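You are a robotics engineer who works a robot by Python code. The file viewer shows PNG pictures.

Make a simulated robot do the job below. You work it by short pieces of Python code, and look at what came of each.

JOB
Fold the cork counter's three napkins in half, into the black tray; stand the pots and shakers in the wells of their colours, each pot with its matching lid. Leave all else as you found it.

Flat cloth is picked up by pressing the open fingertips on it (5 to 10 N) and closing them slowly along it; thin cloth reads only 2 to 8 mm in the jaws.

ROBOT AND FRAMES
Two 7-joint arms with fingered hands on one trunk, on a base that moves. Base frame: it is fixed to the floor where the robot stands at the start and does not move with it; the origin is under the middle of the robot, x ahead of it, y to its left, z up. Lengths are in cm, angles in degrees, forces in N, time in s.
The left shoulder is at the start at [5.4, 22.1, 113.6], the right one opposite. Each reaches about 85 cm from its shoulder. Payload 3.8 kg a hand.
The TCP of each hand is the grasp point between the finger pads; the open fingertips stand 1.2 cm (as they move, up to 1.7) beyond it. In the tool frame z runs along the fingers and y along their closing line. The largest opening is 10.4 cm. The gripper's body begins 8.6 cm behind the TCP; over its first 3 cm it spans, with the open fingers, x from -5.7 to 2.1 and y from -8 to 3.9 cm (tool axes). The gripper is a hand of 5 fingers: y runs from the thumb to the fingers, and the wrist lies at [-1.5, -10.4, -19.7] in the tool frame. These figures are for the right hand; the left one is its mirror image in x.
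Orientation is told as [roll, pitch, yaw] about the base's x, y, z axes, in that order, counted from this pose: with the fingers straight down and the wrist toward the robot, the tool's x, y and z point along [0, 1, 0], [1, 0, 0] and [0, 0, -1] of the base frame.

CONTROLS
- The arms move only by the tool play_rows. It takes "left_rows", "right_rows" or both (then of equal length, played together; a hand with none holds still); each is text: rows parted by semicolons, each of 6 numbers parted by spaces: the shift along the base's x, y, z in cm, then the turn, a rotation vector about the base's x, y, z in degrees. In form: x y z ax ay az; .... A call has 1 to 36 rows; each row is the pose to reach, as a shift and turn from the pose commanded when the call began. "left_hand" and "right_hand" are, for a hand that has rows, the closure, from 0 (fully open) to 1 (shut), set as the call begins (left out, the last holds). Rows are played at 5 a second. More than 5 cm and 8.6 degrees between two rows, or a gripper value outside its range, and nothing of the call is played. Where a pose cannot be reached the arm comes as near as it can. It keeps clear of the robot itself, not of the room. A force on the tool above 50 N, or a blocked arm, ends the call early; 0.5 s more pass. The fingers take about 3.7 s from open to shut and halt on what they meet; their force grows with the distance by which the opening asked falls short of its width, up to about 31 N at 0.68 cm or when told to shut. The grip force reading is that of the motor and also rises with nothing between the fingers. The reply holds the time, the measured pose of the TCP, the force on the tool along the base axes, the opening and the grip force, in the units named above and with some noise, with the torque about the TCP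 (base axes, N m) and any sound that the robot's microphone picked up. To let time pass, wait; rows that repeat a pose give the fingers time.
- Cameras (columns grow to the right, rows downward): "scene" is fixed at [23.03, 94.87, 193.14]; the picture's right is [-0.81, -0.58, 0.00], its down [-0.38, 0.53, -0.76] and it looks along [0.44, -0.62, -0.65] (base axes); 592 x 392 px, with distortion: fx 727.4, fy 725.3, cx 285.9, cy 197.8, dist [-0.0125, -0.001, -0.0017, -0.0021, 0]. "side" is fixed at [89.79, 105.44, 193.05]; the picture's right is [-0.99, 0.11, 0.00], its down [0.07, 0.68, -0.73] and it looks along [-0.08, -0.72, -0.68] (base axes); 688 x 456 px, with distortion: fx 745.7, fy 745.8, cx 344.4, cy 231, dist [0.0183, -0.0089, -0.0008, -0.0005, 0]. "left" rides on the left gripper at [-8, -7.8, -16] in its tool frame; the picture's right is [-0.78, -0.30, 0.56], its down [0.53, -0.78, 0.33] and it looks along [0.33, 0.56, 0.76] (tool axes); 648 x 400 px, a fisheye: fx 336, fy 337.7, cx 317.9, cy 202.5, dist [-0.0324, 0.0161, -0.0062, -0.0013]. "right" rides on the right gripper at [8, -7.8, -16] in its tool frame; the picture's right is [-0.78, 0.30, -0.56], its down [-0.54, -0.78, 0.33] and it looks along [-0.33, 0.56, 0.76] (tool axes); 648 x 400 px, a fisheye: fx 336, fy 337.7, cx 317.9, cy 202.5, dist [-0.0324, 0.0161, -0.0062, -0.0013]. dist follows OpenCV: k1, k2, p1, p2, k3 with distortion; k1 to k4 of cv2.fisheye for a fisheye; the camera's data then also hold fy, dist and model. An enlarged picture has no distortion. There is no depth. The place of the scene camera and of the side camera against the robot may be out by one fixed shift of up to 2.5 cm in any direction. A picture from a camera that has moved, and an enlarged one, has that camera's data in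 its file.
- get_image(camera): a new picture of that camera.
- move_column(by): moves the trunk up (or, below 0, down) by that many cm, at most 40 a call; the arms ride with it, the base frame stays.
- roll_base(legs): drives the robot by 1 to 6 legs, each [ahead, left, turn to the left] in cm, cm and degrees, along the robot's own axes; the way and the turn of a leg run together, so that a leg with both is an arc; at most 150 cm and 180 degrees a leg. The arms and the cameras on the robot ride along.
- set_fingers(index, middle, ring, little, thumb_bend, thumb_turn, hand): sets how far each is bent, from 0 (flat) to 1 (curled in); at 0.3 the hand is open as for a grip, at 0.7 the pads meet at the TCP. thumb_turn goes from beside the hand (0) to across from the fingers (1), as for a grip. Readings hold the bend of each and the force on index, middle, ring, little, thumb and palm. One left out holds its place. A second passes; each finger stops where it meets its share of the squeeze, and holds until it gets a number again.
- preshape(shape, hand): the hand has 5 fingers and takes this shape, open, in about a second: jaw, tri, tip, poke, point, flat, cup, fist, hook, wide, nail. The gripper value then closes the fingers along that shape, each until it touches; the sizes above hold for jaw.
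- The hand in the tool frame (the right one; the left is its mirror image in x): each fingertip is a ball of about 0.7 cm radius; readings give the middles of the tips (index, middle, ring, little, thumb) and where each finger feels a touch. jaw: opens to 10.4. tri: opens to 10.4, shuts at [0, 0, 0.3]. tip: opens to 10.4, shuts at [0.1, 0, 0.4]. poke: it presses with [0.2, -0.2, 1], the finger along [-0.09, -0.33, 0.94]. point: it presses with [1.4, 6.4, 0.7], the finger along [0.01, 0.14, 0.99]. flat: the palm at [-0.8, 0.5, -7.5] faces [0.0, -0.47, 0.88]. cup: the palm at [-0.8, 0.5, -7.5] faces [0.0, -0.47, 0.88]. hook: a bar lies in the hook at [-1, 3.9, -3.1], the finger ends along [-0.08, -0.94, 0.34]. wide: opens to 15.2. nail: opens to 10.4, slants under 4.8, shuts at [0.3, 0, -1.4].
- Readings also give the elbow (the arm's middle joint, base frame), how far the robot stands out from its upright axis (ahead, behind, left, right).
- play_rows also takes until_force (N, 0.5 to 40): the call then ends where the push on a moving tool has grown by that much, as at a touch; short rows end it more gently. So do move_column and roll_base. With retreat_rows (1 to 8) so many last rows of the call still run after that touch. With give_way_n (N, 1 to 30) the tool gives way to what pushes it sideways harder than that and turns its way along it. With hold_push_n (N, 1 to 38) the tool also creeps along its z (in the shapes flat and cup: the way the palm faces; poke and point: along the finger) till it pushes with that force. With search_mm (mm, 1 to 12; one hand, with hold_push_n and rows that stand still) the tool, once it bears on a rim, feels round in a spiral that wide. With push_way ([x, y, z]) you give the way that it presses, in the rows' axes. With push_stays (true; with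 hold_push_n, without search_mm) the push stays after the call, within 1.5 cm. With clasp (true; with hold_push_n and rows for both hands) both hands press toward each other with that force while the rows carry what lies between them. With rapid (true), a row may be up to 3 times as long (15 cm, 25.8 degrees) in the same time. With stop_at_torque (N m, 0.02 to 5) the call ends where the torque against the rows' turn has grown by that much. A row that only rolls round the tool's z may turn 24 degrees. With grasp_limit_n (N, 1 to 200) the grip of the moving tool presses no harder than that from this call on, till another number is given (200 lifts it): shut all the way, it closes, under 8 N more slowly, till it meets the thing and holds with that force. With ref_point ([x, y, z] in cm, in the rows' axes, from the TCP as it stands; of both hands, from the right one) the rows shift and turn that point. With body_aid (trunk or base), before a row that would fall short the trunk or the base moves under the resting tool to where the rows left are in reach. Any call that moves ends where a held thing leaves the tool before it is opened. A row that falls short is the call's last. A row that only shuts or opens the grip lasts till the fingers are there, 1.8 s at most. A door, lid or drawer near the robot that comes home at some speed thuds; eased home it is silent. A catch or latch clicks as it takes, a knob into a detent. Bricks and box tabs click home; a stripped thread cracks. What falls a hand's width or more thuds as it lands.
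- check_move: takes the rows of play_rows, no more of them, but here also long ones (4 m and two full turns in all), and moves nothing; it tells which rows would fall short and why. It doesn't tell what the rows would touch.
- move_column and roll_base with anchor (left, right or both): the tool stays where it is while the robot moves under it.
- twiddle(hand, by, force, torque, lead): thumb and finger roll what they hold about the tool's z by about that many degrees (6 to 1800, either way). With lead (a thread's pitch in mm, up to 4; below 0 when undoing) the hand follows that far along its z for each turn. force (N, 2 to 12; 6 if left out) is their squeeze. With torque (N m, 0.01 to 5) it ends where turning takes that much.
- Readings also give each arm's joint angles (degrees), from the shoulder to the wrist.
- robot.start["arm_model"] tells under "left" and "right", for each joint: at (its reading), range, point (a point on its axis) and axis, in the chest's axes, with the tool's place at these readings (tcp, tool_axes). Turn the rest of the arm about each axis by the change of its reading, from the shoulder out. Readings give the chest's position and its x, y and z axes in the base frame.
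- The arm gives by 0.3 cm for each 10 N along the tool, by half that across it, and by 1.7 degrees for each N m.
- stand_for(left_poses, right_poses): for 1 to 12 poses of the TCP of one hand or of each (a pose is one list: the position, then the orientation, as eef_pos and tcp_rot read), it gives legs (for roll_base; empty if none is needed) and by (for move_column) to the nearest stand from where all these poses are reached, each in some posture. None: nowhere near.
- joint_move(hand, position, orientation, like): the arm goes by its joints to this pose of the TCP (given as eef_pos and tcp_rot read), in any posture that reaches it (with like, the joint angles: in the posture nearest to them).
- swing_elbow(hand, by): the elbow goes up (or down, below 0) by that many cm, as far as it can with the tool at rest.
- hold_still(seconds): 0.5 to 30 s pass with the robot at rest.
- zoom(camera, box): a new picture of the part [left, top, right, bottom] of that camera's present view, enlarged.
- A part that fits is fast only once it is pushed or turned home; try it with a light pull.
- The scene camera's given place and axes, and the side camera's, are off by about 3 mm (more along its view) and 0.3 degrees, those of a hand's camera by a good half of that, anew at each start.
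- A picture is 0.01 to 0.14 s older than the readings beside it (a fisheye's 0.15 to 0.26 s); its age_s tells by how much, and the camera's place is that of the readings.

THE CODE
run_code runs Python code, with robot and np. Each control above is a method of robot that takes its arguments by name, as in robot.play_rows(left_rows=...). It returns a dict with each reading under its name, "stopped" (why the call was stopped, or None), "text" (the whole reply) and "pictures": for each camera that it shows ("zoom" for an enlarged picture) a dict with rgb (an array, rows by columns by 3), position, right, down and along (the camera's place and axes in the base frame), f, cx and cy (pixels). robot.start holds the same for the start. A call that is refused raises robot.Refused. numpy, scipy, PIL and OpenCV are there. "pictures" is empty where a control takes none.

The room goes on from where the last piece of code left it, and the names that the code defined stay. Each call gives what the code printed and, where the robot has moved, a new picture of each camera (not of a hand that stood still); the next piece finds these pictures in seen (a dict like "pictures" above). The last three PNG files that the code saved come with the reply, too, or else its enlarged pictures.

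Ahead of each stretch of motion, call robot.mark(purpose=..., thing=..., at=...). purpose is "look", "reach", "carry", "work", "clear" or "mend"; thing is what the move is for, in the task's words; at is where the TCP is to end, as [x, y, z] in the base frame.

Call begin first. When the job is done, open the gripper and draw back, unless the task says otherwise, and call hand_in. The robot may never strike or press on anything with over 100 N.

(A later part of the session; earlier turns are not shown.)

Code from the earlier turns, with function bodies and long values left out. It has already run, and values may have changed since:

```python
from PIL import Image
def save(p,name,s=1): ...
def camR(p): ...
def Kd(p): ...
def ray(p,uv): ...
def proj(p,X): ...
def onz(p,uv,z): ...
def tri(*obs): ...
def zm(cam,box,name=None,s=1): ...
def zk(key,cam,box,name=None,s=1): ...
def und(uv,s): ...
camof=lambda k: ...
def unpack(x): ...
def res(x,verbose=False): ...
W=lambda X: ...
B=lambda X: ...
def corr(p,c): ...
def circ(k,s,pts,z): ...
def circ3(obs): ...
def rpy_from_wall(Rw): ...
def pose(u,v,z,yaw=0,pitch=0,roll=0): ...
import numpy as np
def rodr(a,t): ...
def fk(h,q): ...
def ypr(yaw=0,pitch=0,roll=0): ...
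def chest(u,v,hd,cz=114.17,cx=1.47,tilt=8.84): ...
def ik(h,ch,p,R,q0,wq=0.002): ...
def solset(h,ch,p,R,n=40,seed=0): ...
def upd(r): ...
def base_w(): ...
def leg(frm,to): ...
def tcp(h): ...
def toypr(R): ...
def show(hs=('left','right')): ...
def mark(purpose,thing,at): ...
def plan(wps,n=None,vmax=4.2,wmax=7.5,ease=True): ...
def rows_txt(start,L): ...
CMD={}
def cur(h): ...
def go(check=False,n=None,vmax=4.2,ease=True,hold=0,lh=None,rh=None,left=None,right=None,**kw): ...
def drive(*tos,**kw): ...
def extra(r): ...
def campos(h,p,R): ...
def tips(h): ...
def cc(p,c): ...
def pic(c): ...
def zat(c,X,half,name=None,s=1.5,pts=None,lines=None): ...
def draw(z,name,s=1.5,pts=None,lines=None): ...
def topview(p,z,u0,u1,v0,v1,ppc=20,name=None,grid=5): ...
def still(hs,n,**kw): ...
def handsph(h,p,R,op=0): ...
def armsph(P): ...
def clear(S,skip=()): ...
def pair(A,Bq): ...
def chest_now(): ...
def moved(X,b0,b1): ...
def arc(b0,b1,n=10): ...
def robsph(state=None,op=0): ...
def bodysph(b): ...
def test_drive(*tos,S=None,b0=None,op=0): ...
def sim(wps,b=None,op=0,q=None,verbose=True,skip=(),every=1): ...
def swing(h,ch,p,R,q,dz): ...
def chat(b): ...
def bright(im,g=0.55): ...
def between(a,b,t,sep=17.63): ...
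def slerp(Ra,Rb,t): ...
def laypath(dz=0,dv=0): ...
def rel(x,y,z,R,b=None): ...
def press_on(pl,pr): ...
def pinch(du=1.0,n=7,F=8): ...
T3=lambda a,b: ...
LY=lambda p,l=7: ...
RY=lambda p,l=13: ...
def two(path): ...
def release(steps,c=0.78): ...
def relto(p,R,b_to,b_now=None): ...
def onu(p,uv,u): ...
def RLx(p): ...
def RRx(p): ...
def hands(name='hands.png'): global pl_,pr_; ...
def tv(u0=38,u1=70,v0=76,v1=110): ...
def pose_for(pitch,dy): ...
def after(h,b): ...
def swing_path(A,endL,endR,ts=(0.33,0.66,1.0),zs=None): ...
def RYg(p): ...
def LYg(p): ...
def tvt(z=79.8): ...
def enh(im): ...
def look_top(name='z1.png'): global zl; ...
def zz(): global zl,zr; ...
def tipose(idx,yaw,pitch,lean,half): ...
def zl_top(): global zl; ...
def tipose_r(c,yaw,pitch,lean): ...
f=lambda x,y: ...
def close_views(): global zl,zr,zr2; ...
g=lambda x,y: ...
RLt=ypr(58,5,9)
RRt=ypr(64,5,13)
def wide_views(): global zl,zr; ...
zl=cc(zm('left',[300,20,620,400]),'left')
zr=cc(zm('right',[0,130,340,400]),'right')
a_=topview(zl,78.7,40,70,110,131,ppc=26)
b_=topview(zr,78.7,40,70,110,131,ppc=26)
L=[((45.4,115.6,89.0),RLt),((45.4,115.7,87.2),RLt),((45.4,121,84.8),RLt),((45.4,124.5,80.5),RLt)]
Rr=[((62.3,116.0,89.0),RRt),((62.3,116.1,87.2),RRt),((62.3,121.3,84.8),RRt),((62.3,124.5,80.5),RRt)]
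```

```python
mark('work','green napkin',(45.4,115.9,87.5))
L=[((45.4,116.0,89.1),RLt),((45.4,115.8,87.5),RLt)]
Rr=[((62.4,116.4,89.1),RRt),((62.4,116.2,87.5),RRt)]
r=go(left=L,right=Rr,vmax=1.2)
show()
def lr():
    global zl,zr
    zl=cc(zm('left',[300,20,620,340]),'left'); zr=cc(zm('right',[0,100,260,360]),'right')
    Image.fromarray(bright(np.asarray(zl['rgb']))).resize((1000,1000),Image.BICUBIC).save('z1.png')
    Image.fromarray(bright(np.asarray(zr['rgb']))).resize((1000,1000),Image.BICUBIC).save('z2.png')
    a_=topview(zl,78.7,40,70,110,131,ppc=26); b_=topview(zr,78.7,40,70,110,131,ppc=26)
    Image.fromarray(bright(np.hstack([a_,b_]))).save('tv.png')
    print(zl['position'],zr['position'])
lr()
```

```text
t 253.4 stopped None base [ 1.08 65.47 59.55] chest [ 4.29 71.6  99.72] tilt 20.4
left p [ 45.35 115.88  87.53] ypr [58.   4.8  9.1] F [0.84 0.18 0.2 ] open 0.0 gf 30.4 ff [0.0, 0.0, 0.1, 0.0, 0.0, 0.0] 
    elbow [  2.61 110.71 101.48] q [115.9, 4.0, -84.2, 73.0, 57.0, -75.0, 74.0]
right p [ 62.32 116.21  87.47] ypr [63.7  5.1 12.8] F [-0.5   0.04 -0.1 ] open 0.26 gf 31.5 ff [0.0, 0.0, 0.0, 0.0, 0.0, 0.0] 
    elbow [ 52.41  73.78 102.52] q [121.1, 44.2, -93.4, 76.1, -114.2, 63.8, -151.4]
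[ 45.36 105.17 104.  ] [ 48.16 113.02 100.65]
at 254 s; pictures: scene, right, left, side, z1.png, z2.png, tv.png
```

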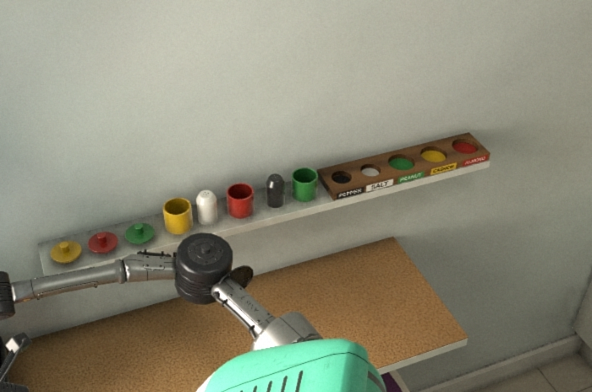

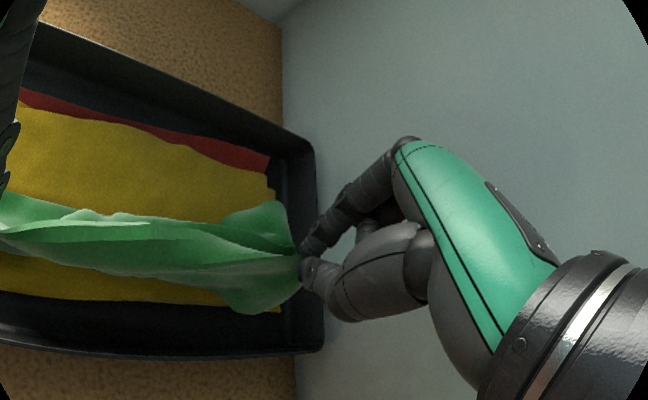

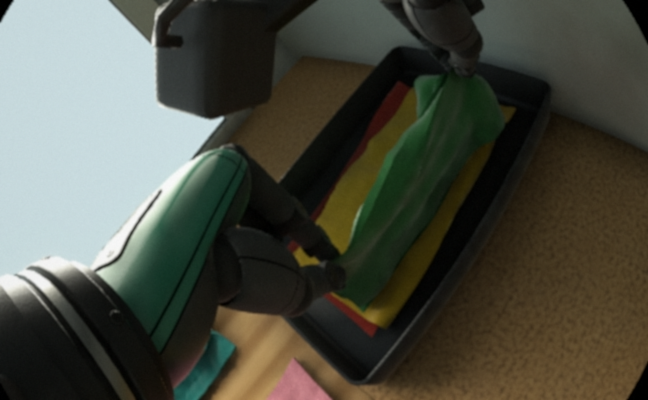

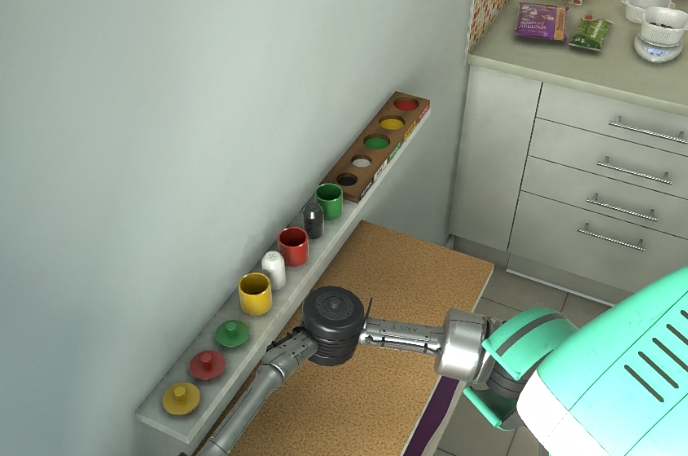

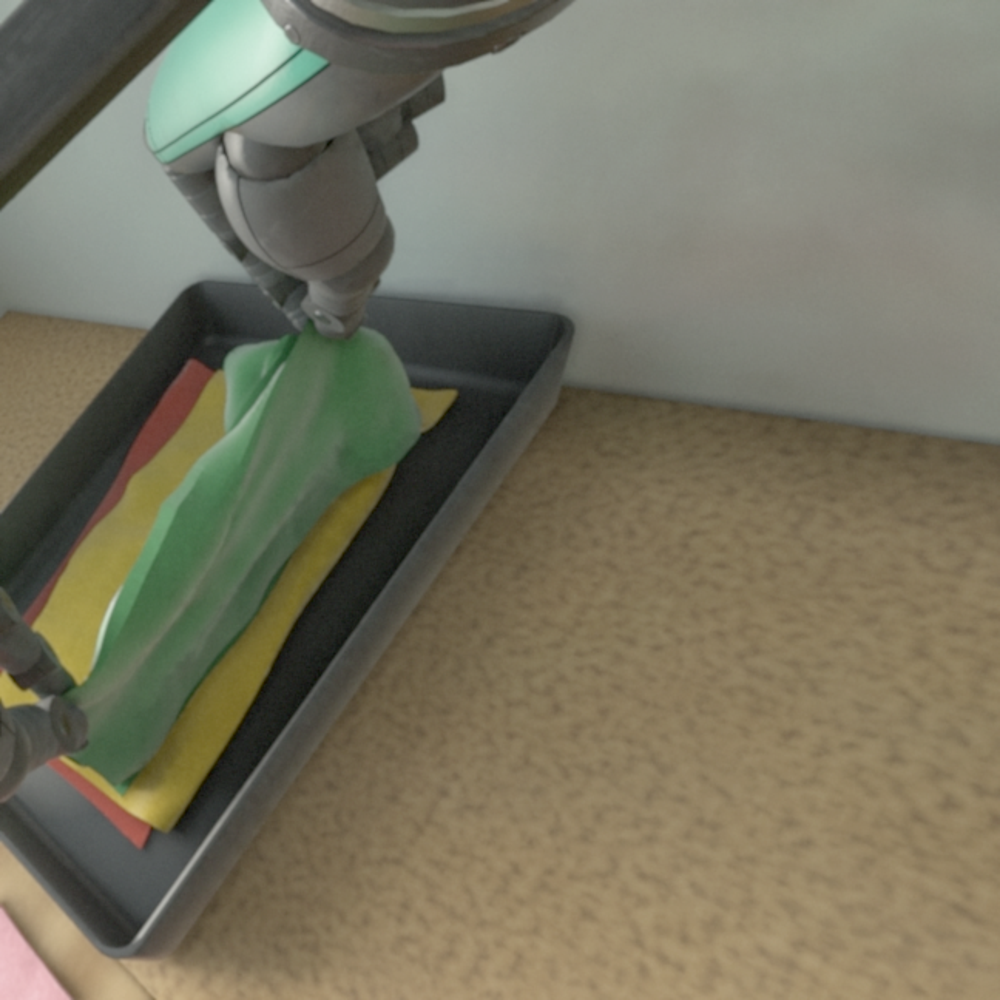

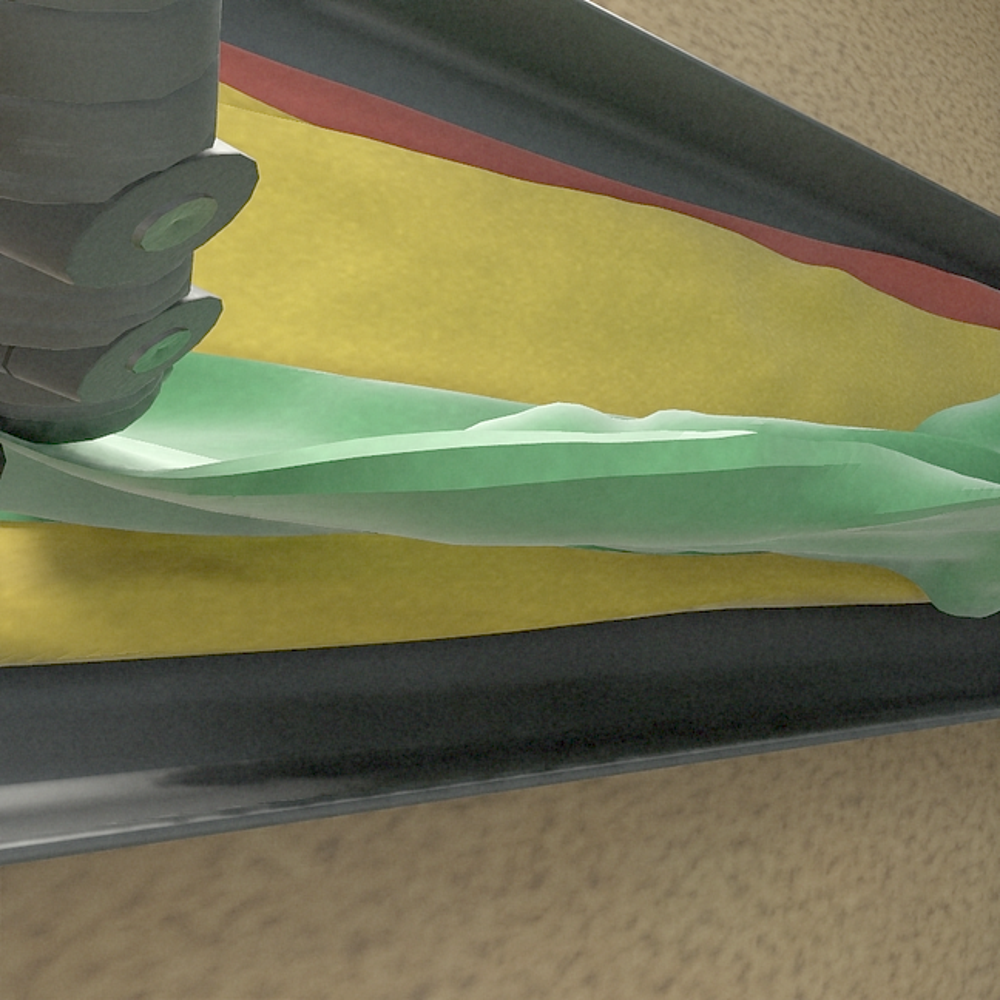

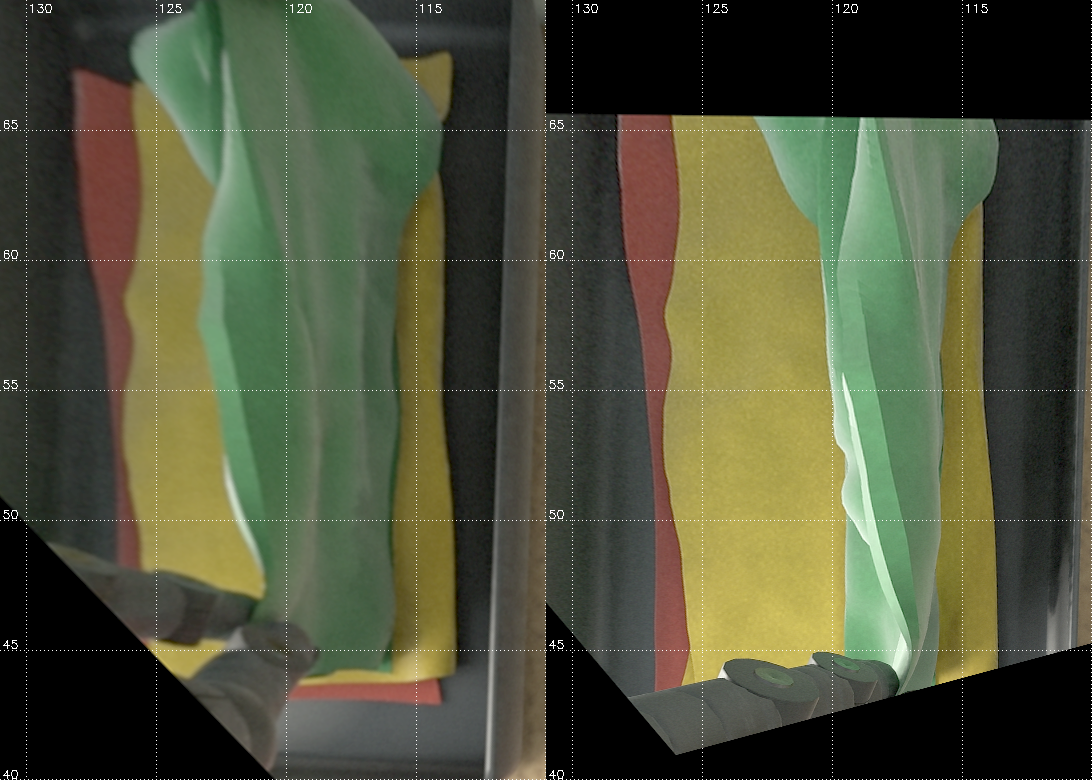

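```python
mark('work','green napkin',(45.4,122.4,83.3))
arc=[(1.0,7.9),(3.0,7.0),(5.0,5.85),(6.6,4.4)]
L=[((45.4,115.8+x,78.85+h),RLt) for x,h in arc]
Rr=[((62.45,116.2+x*0.98,78.85+h),RRt) for x,h in arc]
r=go(left=L,right=Rr,vmax=1.0)
show()
def lr():
    global zl,zr
    zl=cc(zm('left',[280,20,600,340]),'left'); zr=cc(zm('right',[0,90,310,400]),'right')
    Image.fromarray(bright(np.asarray(zl['rgb']))).resize((1000,1000),Image.BICUBIC).save('z1.png')
    Image.fromarray(bright(np.asarray(zr['rgb']))).resize((1000,1000),Image.BICUBIC).save('z2.png')
    a_=topview(zl,78.7,40,70,110,131,ppc=26); b_=topview(zr,78.7,40,70,110,131,ppc=26)
    Image.fromarray(bright(np.hstack([a_,b_]))).save('tv.png')
    print(zl['position'],zr['position'])
lr()
```

```text
t 256.1 stopped None base [ 1.08 65.47 59.55] chest [ 4.3  71.61 99.69] tilt 20.5
left p [ 45.38 122.47  83.28] ypr [58.   4.9  9. ] F [0.61 0.16 0.  ] open 0.0 gf 31.2 ff [0.1, 0.0, 0.0, 0.0, 0.0, 0.0] 
    elbow [  2.54 111.03  99.3 ] q [111.9, 4.5, -86.2, 62.9, 56.7, -66.0, 66.4]
right p [ 62.33 122.69  83.25] ypr [63.7  5.  12.7] F [-0.47  0.17  0.  ] open 0.26 gf 31.3 ff [0.1, 0.0, 0.1, 0.1, 0.1, 0.0] 
    elbow [ 49.02  80.52 100.59] q [115.8, 29.8, -93.6, 55.9, -113.9, 57.5, -155.1]
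[ 45.32 111.71  99.78] [ 48.17 119.5   96.48]
at 256 s; pictures: scene, right, left, side, z1.png, z2.png, tv.png
```

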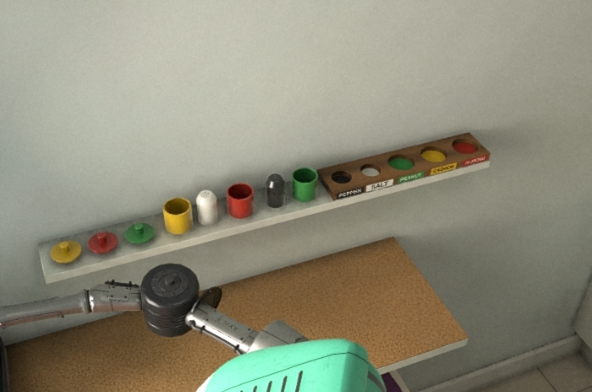

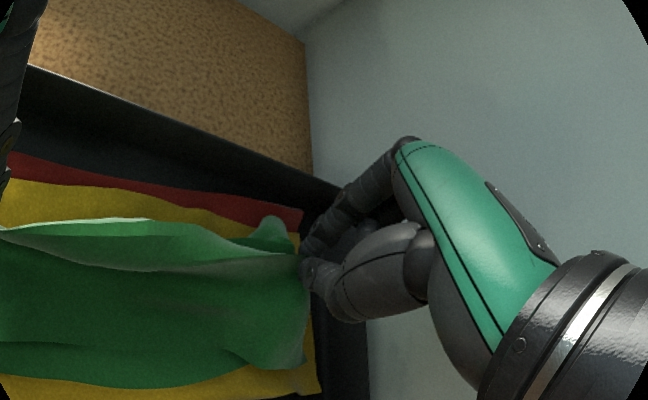

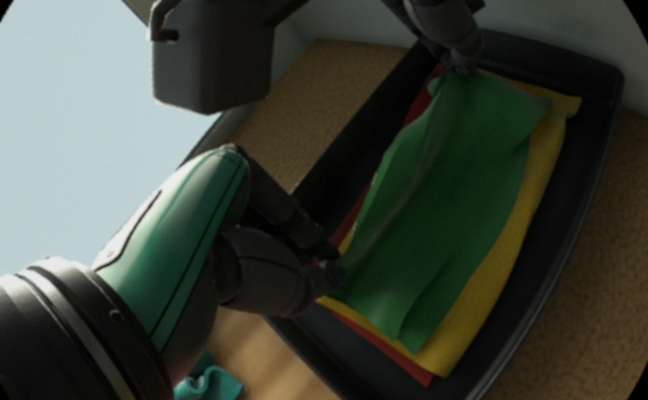

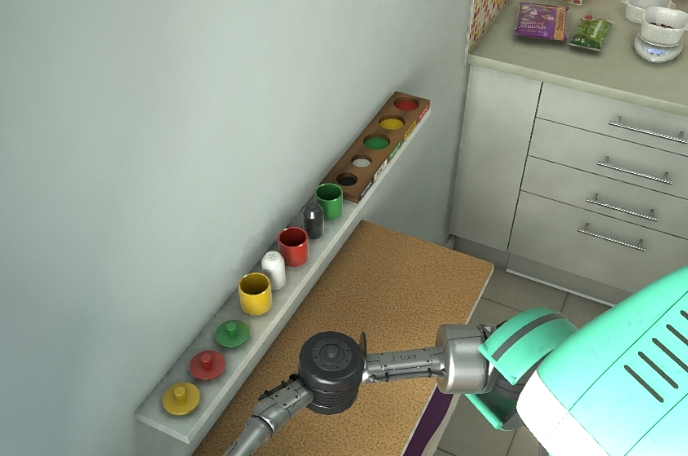

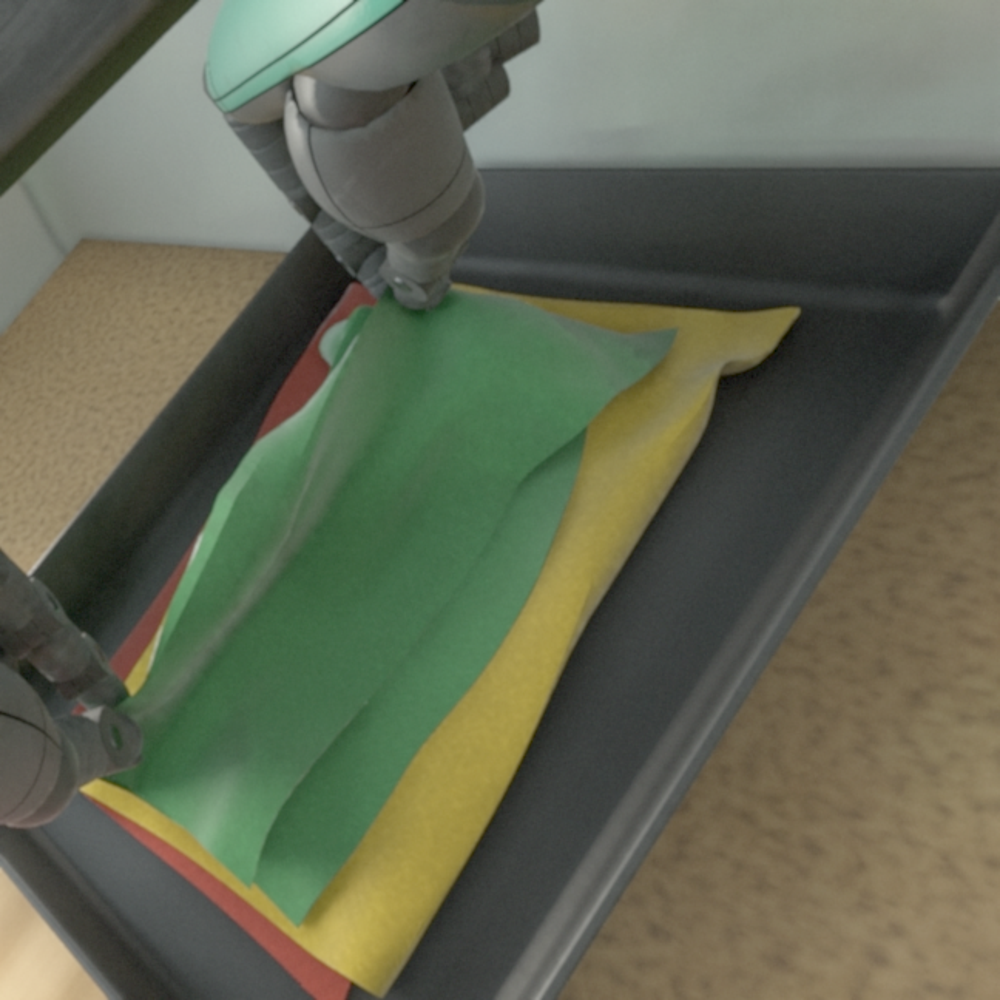

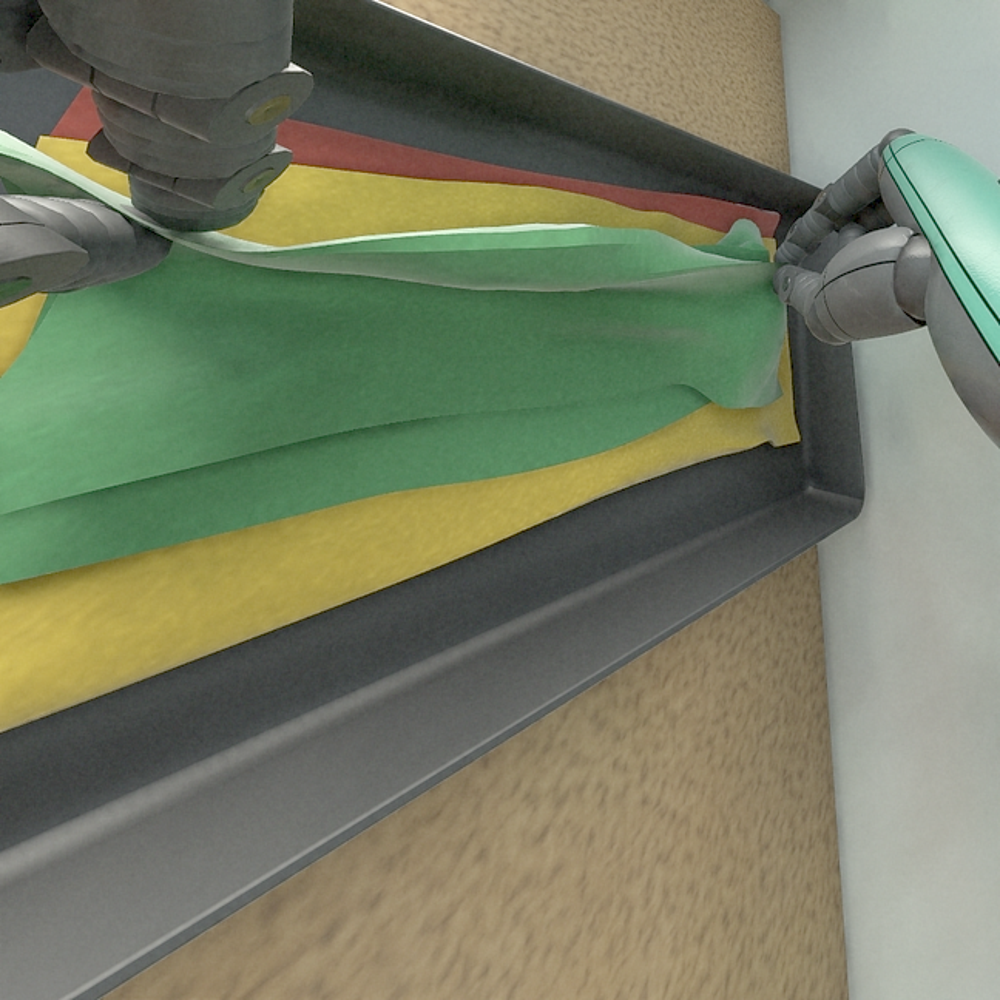

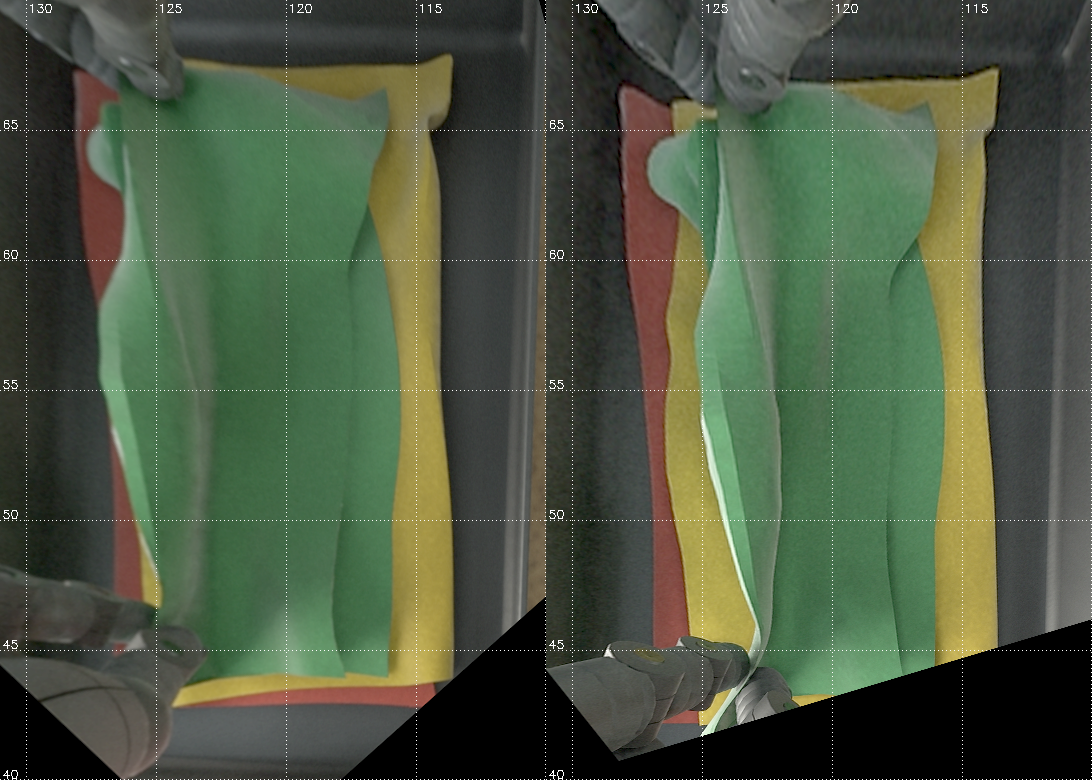

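```python
a=zat('left',[63.5,118.5,79.5],5); b=zat('right',[63.5,119,79.5],5); c=zat('right',[46,122,80.5],5)
for z,n in((a,'z1.png'),(b,'z2.png'),(c,'z3.png')): Image.fromarray(bright(np.asarray(z['rgb']))).resize((900,900),Image.BICUBIC).save(n)
```

```text
at 256 s; pictures: z1.png, z2.png, z3.png
```

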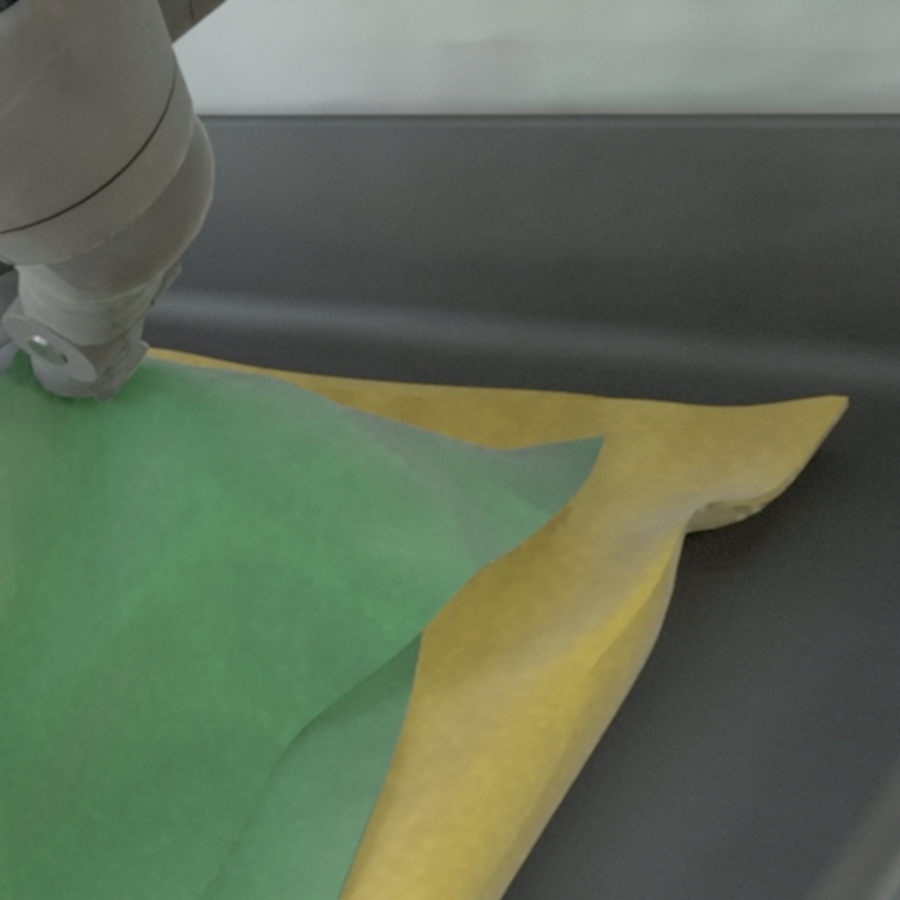

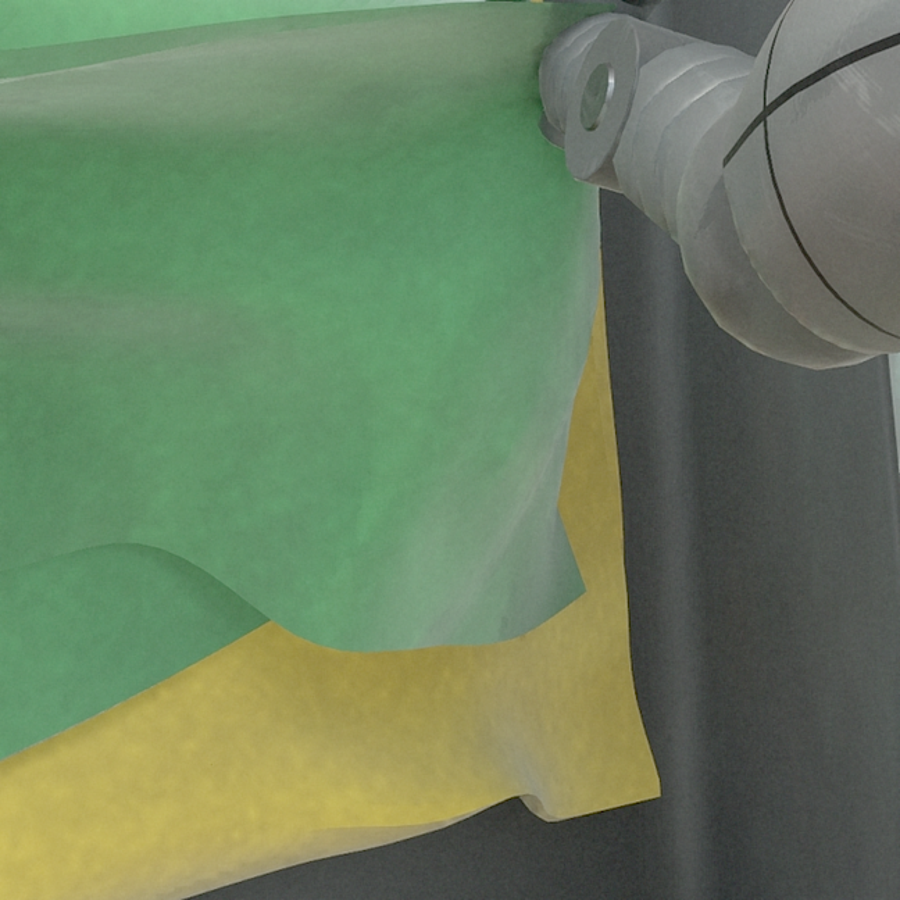

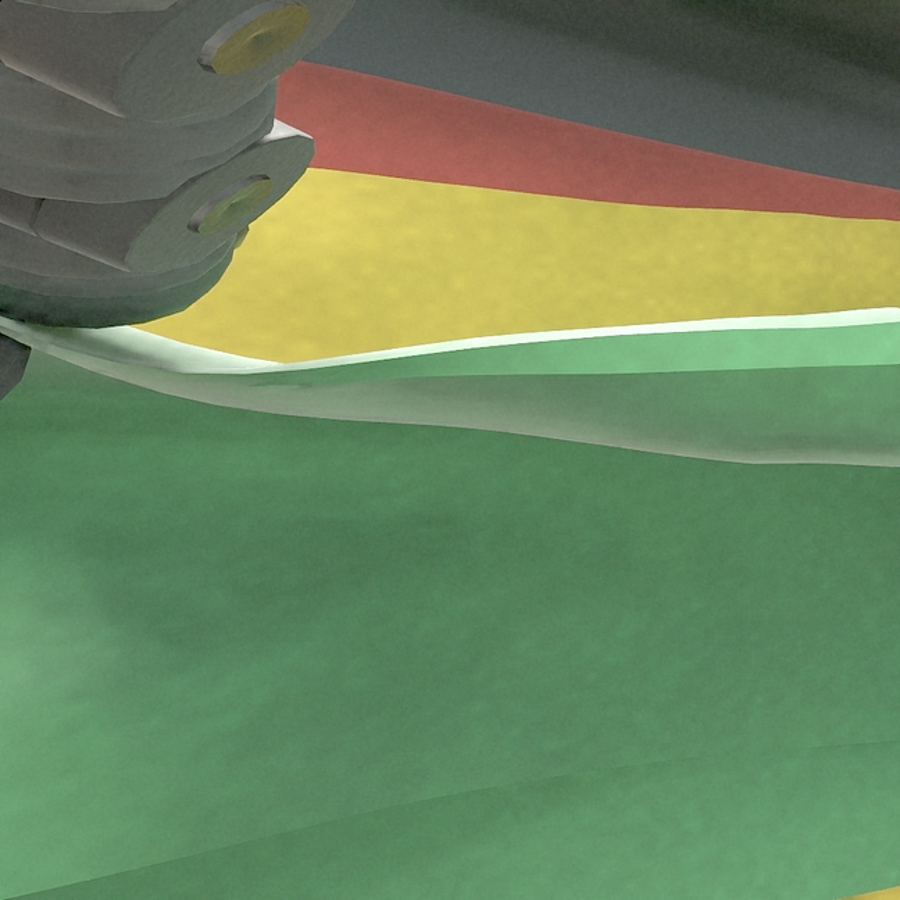

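```python
mark('mend','green napkin',(45.4,120.9,83.2))
aL=[(3.6,6.8),(0.6,8.3),(-1.9,8.5),(-0.9,7.8),(1.1,6.95),(3.1,5.8),(5.0,4.3)]
aR=[(4.0,6.6),(1.5,8.1),(-0.3,8.5),(0.7,7.8),(2.7,6.95),(4.7,5.8),(6.4,4.3)]
L=[((45.45,115.8+x,78.85+h),RLt) for x,h in aL]
Rr=[((62.4,116.2+x*0.98,78.85+h),RRt) for x,h in aR]
q,_=sim({'left':L,'right':Rr},every=2)
```

```text
l [ 45. 122.  84.] e0.0 H(2.0, 'trayFr', 12) A(17.6, 'table', 0) el[  3. 111. 100.]| r [ 62. 122.  84.] e0.0 H(2.7, 'wall', 14) A(4.6, 'shelf', 3) el[ 50.  80. 101.]| (1.9, (19, 31))
 l [ 45. 119.  86.] e0.0 H(3.8, 'trayFr', 8) A(18.7, 'table', 0) el[  3. 111. 101.]| r [ 62. 119.  86.] e0.0 H(2.7, 'wall', 14) A(4.1, 'shelf', 4) el[ 51.  77. 102.]| (1.5, (19, 31))
 l [ 45. 114.  87.] e0.0 H(4.8, 'trayFr', 8) A(19.1, 'table', 7) el[  3. 111. 102.]| r [ 62. 116.  87.] e0.0 H(2.7, 'wall', 14) A(2.8, 'shelf', 0) el[ 52.  74. 102.]| (1.4, (19, 31))
 l [ 45. 117.  86.] e0.0 H(3.6, 'trayFr', 8) A(18.7, 'table', 0) el[  3. 111. 101.]| r [ 62. 119.  86.] e0.0 H(2.7, 'wall', 14) A(3.8, 'shelf', 0) el[ 51.  76. 102.]| (1.4, (19, 31))
 l [ 45. 120.  84.] e0.0 H(1.9, 'trayFr', 12) A(17.6, 'table', 0) el[  2. 111. 100.]| r [ 62. 122.  84.] e0.0 H(2.7, 'wall', 14) A(4.5, 'shelf', 3) el[ 50.  80. 101.]| (1.4, (19, 31))
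 l [ 45. 121.  83.] e0.0 H(1.3, 'trayFr', 12) A(17.3, 'table', 0) el[  2. 111.  99.]| r [ 62. 122.  83.] e0.0 H(2.7, 'wall', 14) A(4.7, 'shelf', 3) el[ 49.  80. 101.]| (1.4, (19, 31))
{'left': array([112.,   5., -87.,  66.,  56., -67.,  70.]), 'right': array([ 116.,   30.,  -94.,   57., -114.,   57., -155.])}
at 256 s; pictures: none, as the robot has not moved
```

```python
r=go(left=L,right=Rr,vmax=1.1)
show(); lr()
```

```text
t 260.6 stopped None base [ 1.08 65.47 59.55] chest [ 4.26 71.61 99.79] tilt 20.4
left p [ 45.42 120.89  83.17] ypr [58.   4.8  9. ] F [ 0.91 -0.49  0.3 ] open 0.0 gf 31.2 ff [0.0, 0.1, 0.0, 0.0, 0.1, 0.0] 
    elbow [  2.46 110.97  99.  ] q [111.2, 4.6, -85.5, 65.8, 55.0, -67.8, 68.7]
right p [ 62.37 122.49  83.14] ypr [63.8  4.9 12.7] F [-0.61 -0.16 -0.1 ] open 0.26 gf 30.5 ff [0.0, 0.0, 0.0, 0.1, 0.1, 0.0] 
    elbow [ 49.21  80.28 100.62] q [115.4, 30.3, -93.2, 56.6, -114.4, 57.6, -155.0]
[ 45.41 110.15  99.67] [ 48.23 119.32  96.36]
at 261 s; pictures: scene, left, side, z1.png, z2.png, tv.png
```

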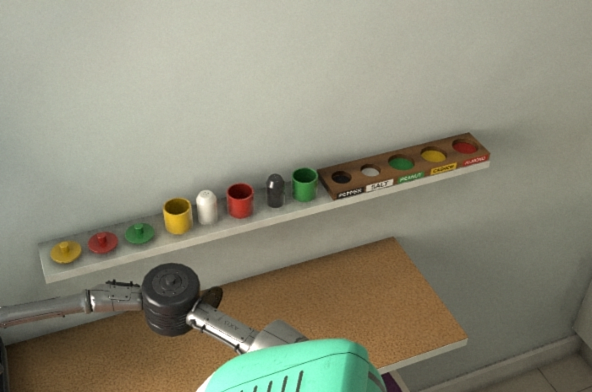

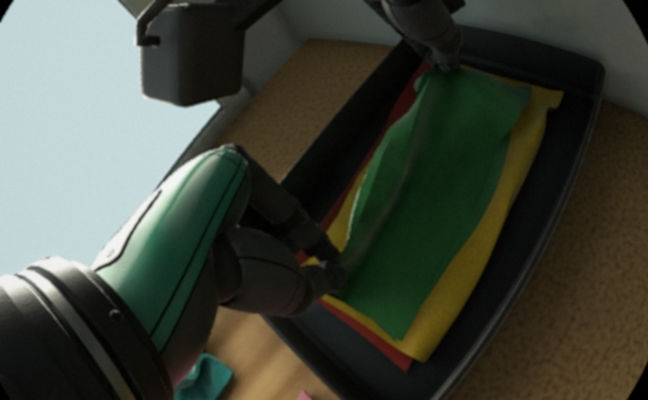

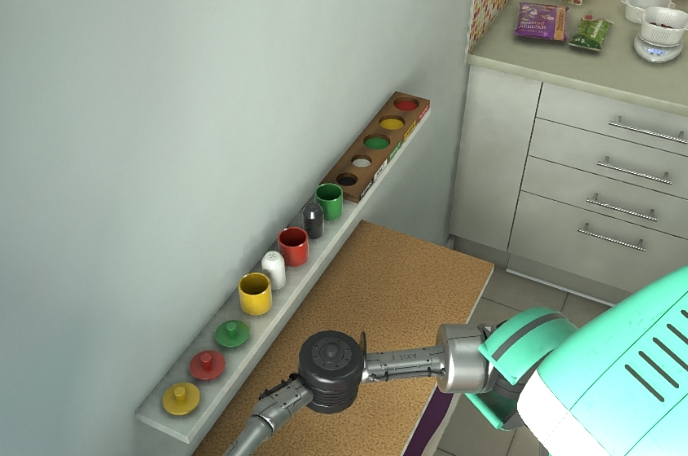

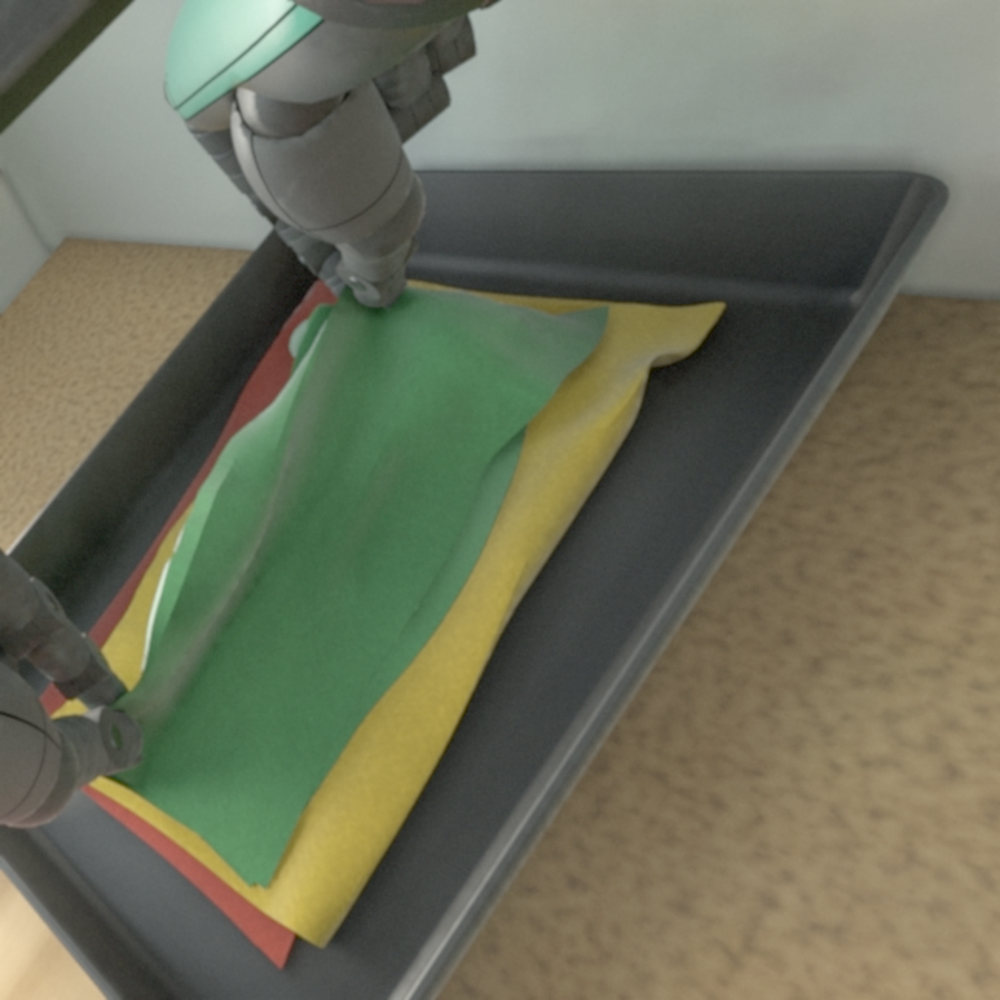

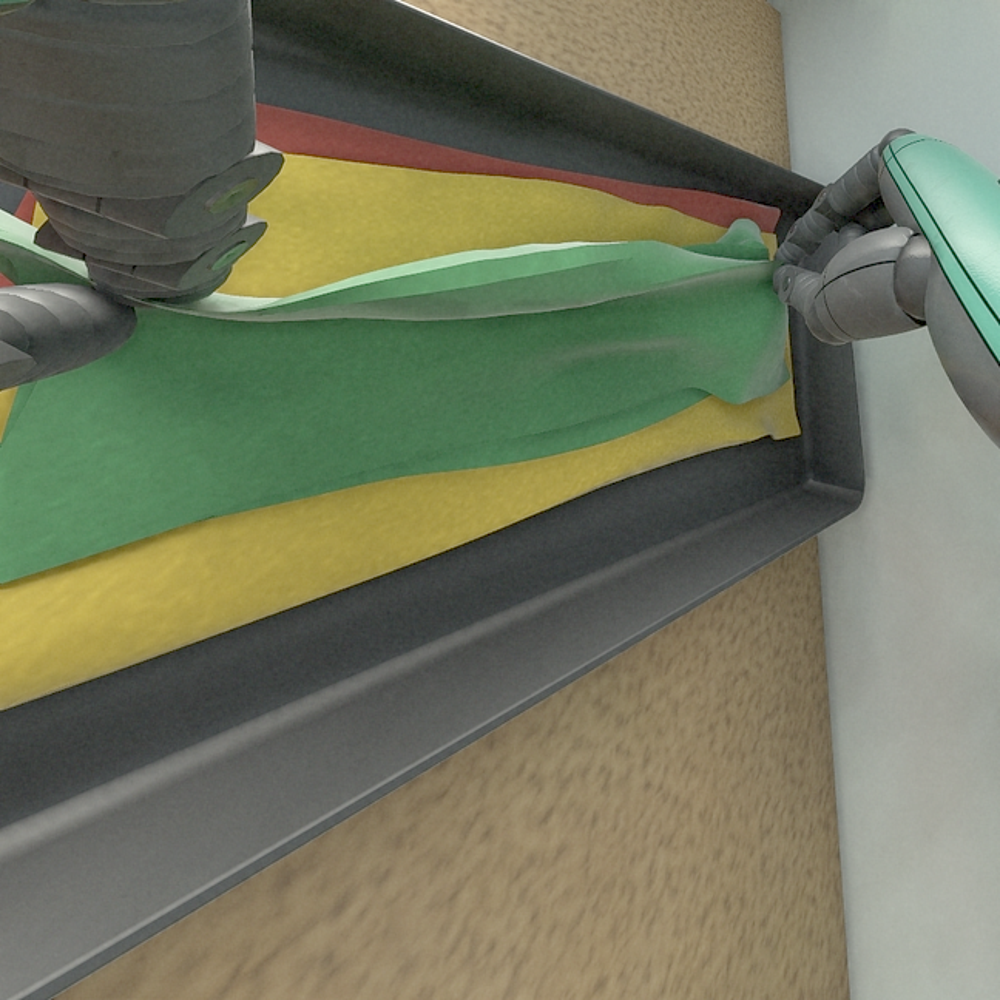

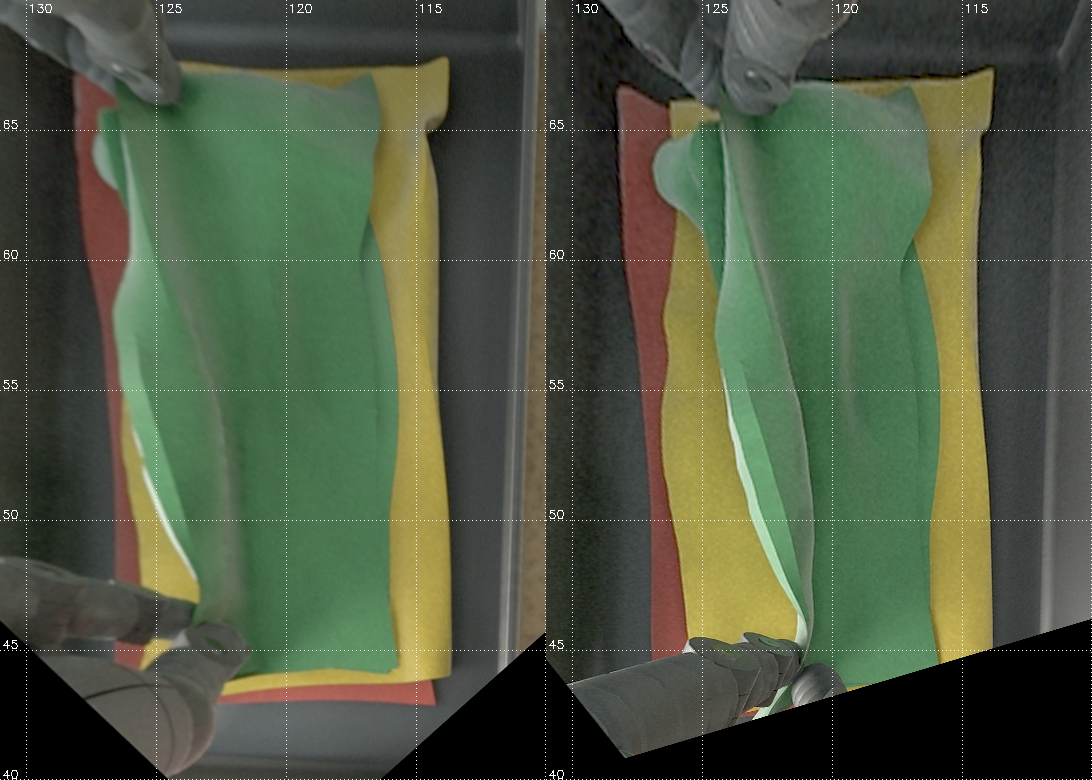

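```python
mark('work','green napkin',(45.4,124.6,80.7))
aL=[(6.5,4.8),(8.0,3.1),(8.7,1.9)]
aR=[(7.2,4.2),(8.2,3.0),(8.8,2.0)]
L=[((45.4,115.8+x,78.85+h),RLt) for x,h in aL]
Rr=[((62.5,116.2+x*0.98,78.85+h),RRt) for x,h in aR]
q,_=sim({'left':L,'right':Rr},every=1)
r=go(left=L,right=Rr,vmax=0.8)
show(); lr()
```

```text
l [ 45. 121.  84.] e0.0 H(1.6, 'trayFr', 12) A(17.2, 'table', 0) el[  3. 111.  99.]| r [ 62. 123.  83.] e0.0 H(2.6, 'wall', 14) A(4.8, 'shelf', 3) el[ 49.  81. 101.]| (1.4, (19, 31))
 l [ 45. 123.  84.] e0.0 H(1.6, 'trayFr', 12) A(17.1, 'table', 0) el[  3. 111.  99.]| r [ 62. 123.  83.] e0.0 H(2.6, 'wall', 14) A(5.0, 'shelf', 3) el[ 48.  81. 100.]| (1.4, (19, 31))
 l [ 45. 123.  82.] e0.0 H(0.7, 'trayFr', 12) A(16.6, 'table', 0) el[  3. 111.  99.]| r [ 62. 124.  82.] e0.0 H(2.3, 'trayF', 1) A(5.3, 'shelf', 3) el[ 48.  82. 100.]| (1.8, (19, 31))
 l [ 45. 124.  81.] e0.0 H(0.3, 'trayFr', 12) A(16.1, 'table', 0) el[  3. 111.  98.]| r [ 62. 125.  81.] e0.0 H(1.4, 'trayF', 1) A(5.6, 'shelf', 3) el[ 47.  83. 100.]| (2.0, (19, 31))
 l [ 45. 124.  81.] e0.0 H(0.3, 'trayF', 9) A(15.8, 'trayFr', 6) el[  3. 111.  98.]| r [ 62. 125.  81.] e0.0 H(1.0, 'trayF', 1) A(5.7, 'shelf', 3) el[47. 83. 99.]| (2.0, (19, 31))
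{'left': array([109.,   4., -86.,  59.,  55., -62.,  64.]), 'right': array([ 113.,   24.,  -93.,   46., -114.,   54., -158.])}
t 262.8 stopped None base [ 1.08 65.47 59.55] chest [ 4.3  71.65 99.62] tilt 20.5
left p [ 45.39 124.56  80.8 ] ypr [58.1  4.9  9. ] F [ 0.78 -0.1   0.3 ] open 0.0 gf 30.7 ff [0.0, 0.1, 0.0, 0.0, 0.0, 0.0] 
    elbow [  2.78 110.83  98.  ] q [109.7, 3.9, -86.9, 58.5, 56.1, -62.3, 63.9]
right p [ 62.4  124.83  80.91] ypr [63.8  4.9 12.7] F [-0.66  0.29 -0.4 ] open 0.26 gf 31.2 ff [0.0, 0.0, 0.0, 0.1, 0.1, 0.1] 
    elbow [47.18 83.02 99.29] q [113.0, 23.8, -92.9, 46.4, -113.7, 54.5, -157.9]
[ 45.39 113.79  97.3 ] [ 48.28 121.64  94.12]
at 263 s; pictures: scene, right, left, side, z1.png, z2.png, tv.png
```

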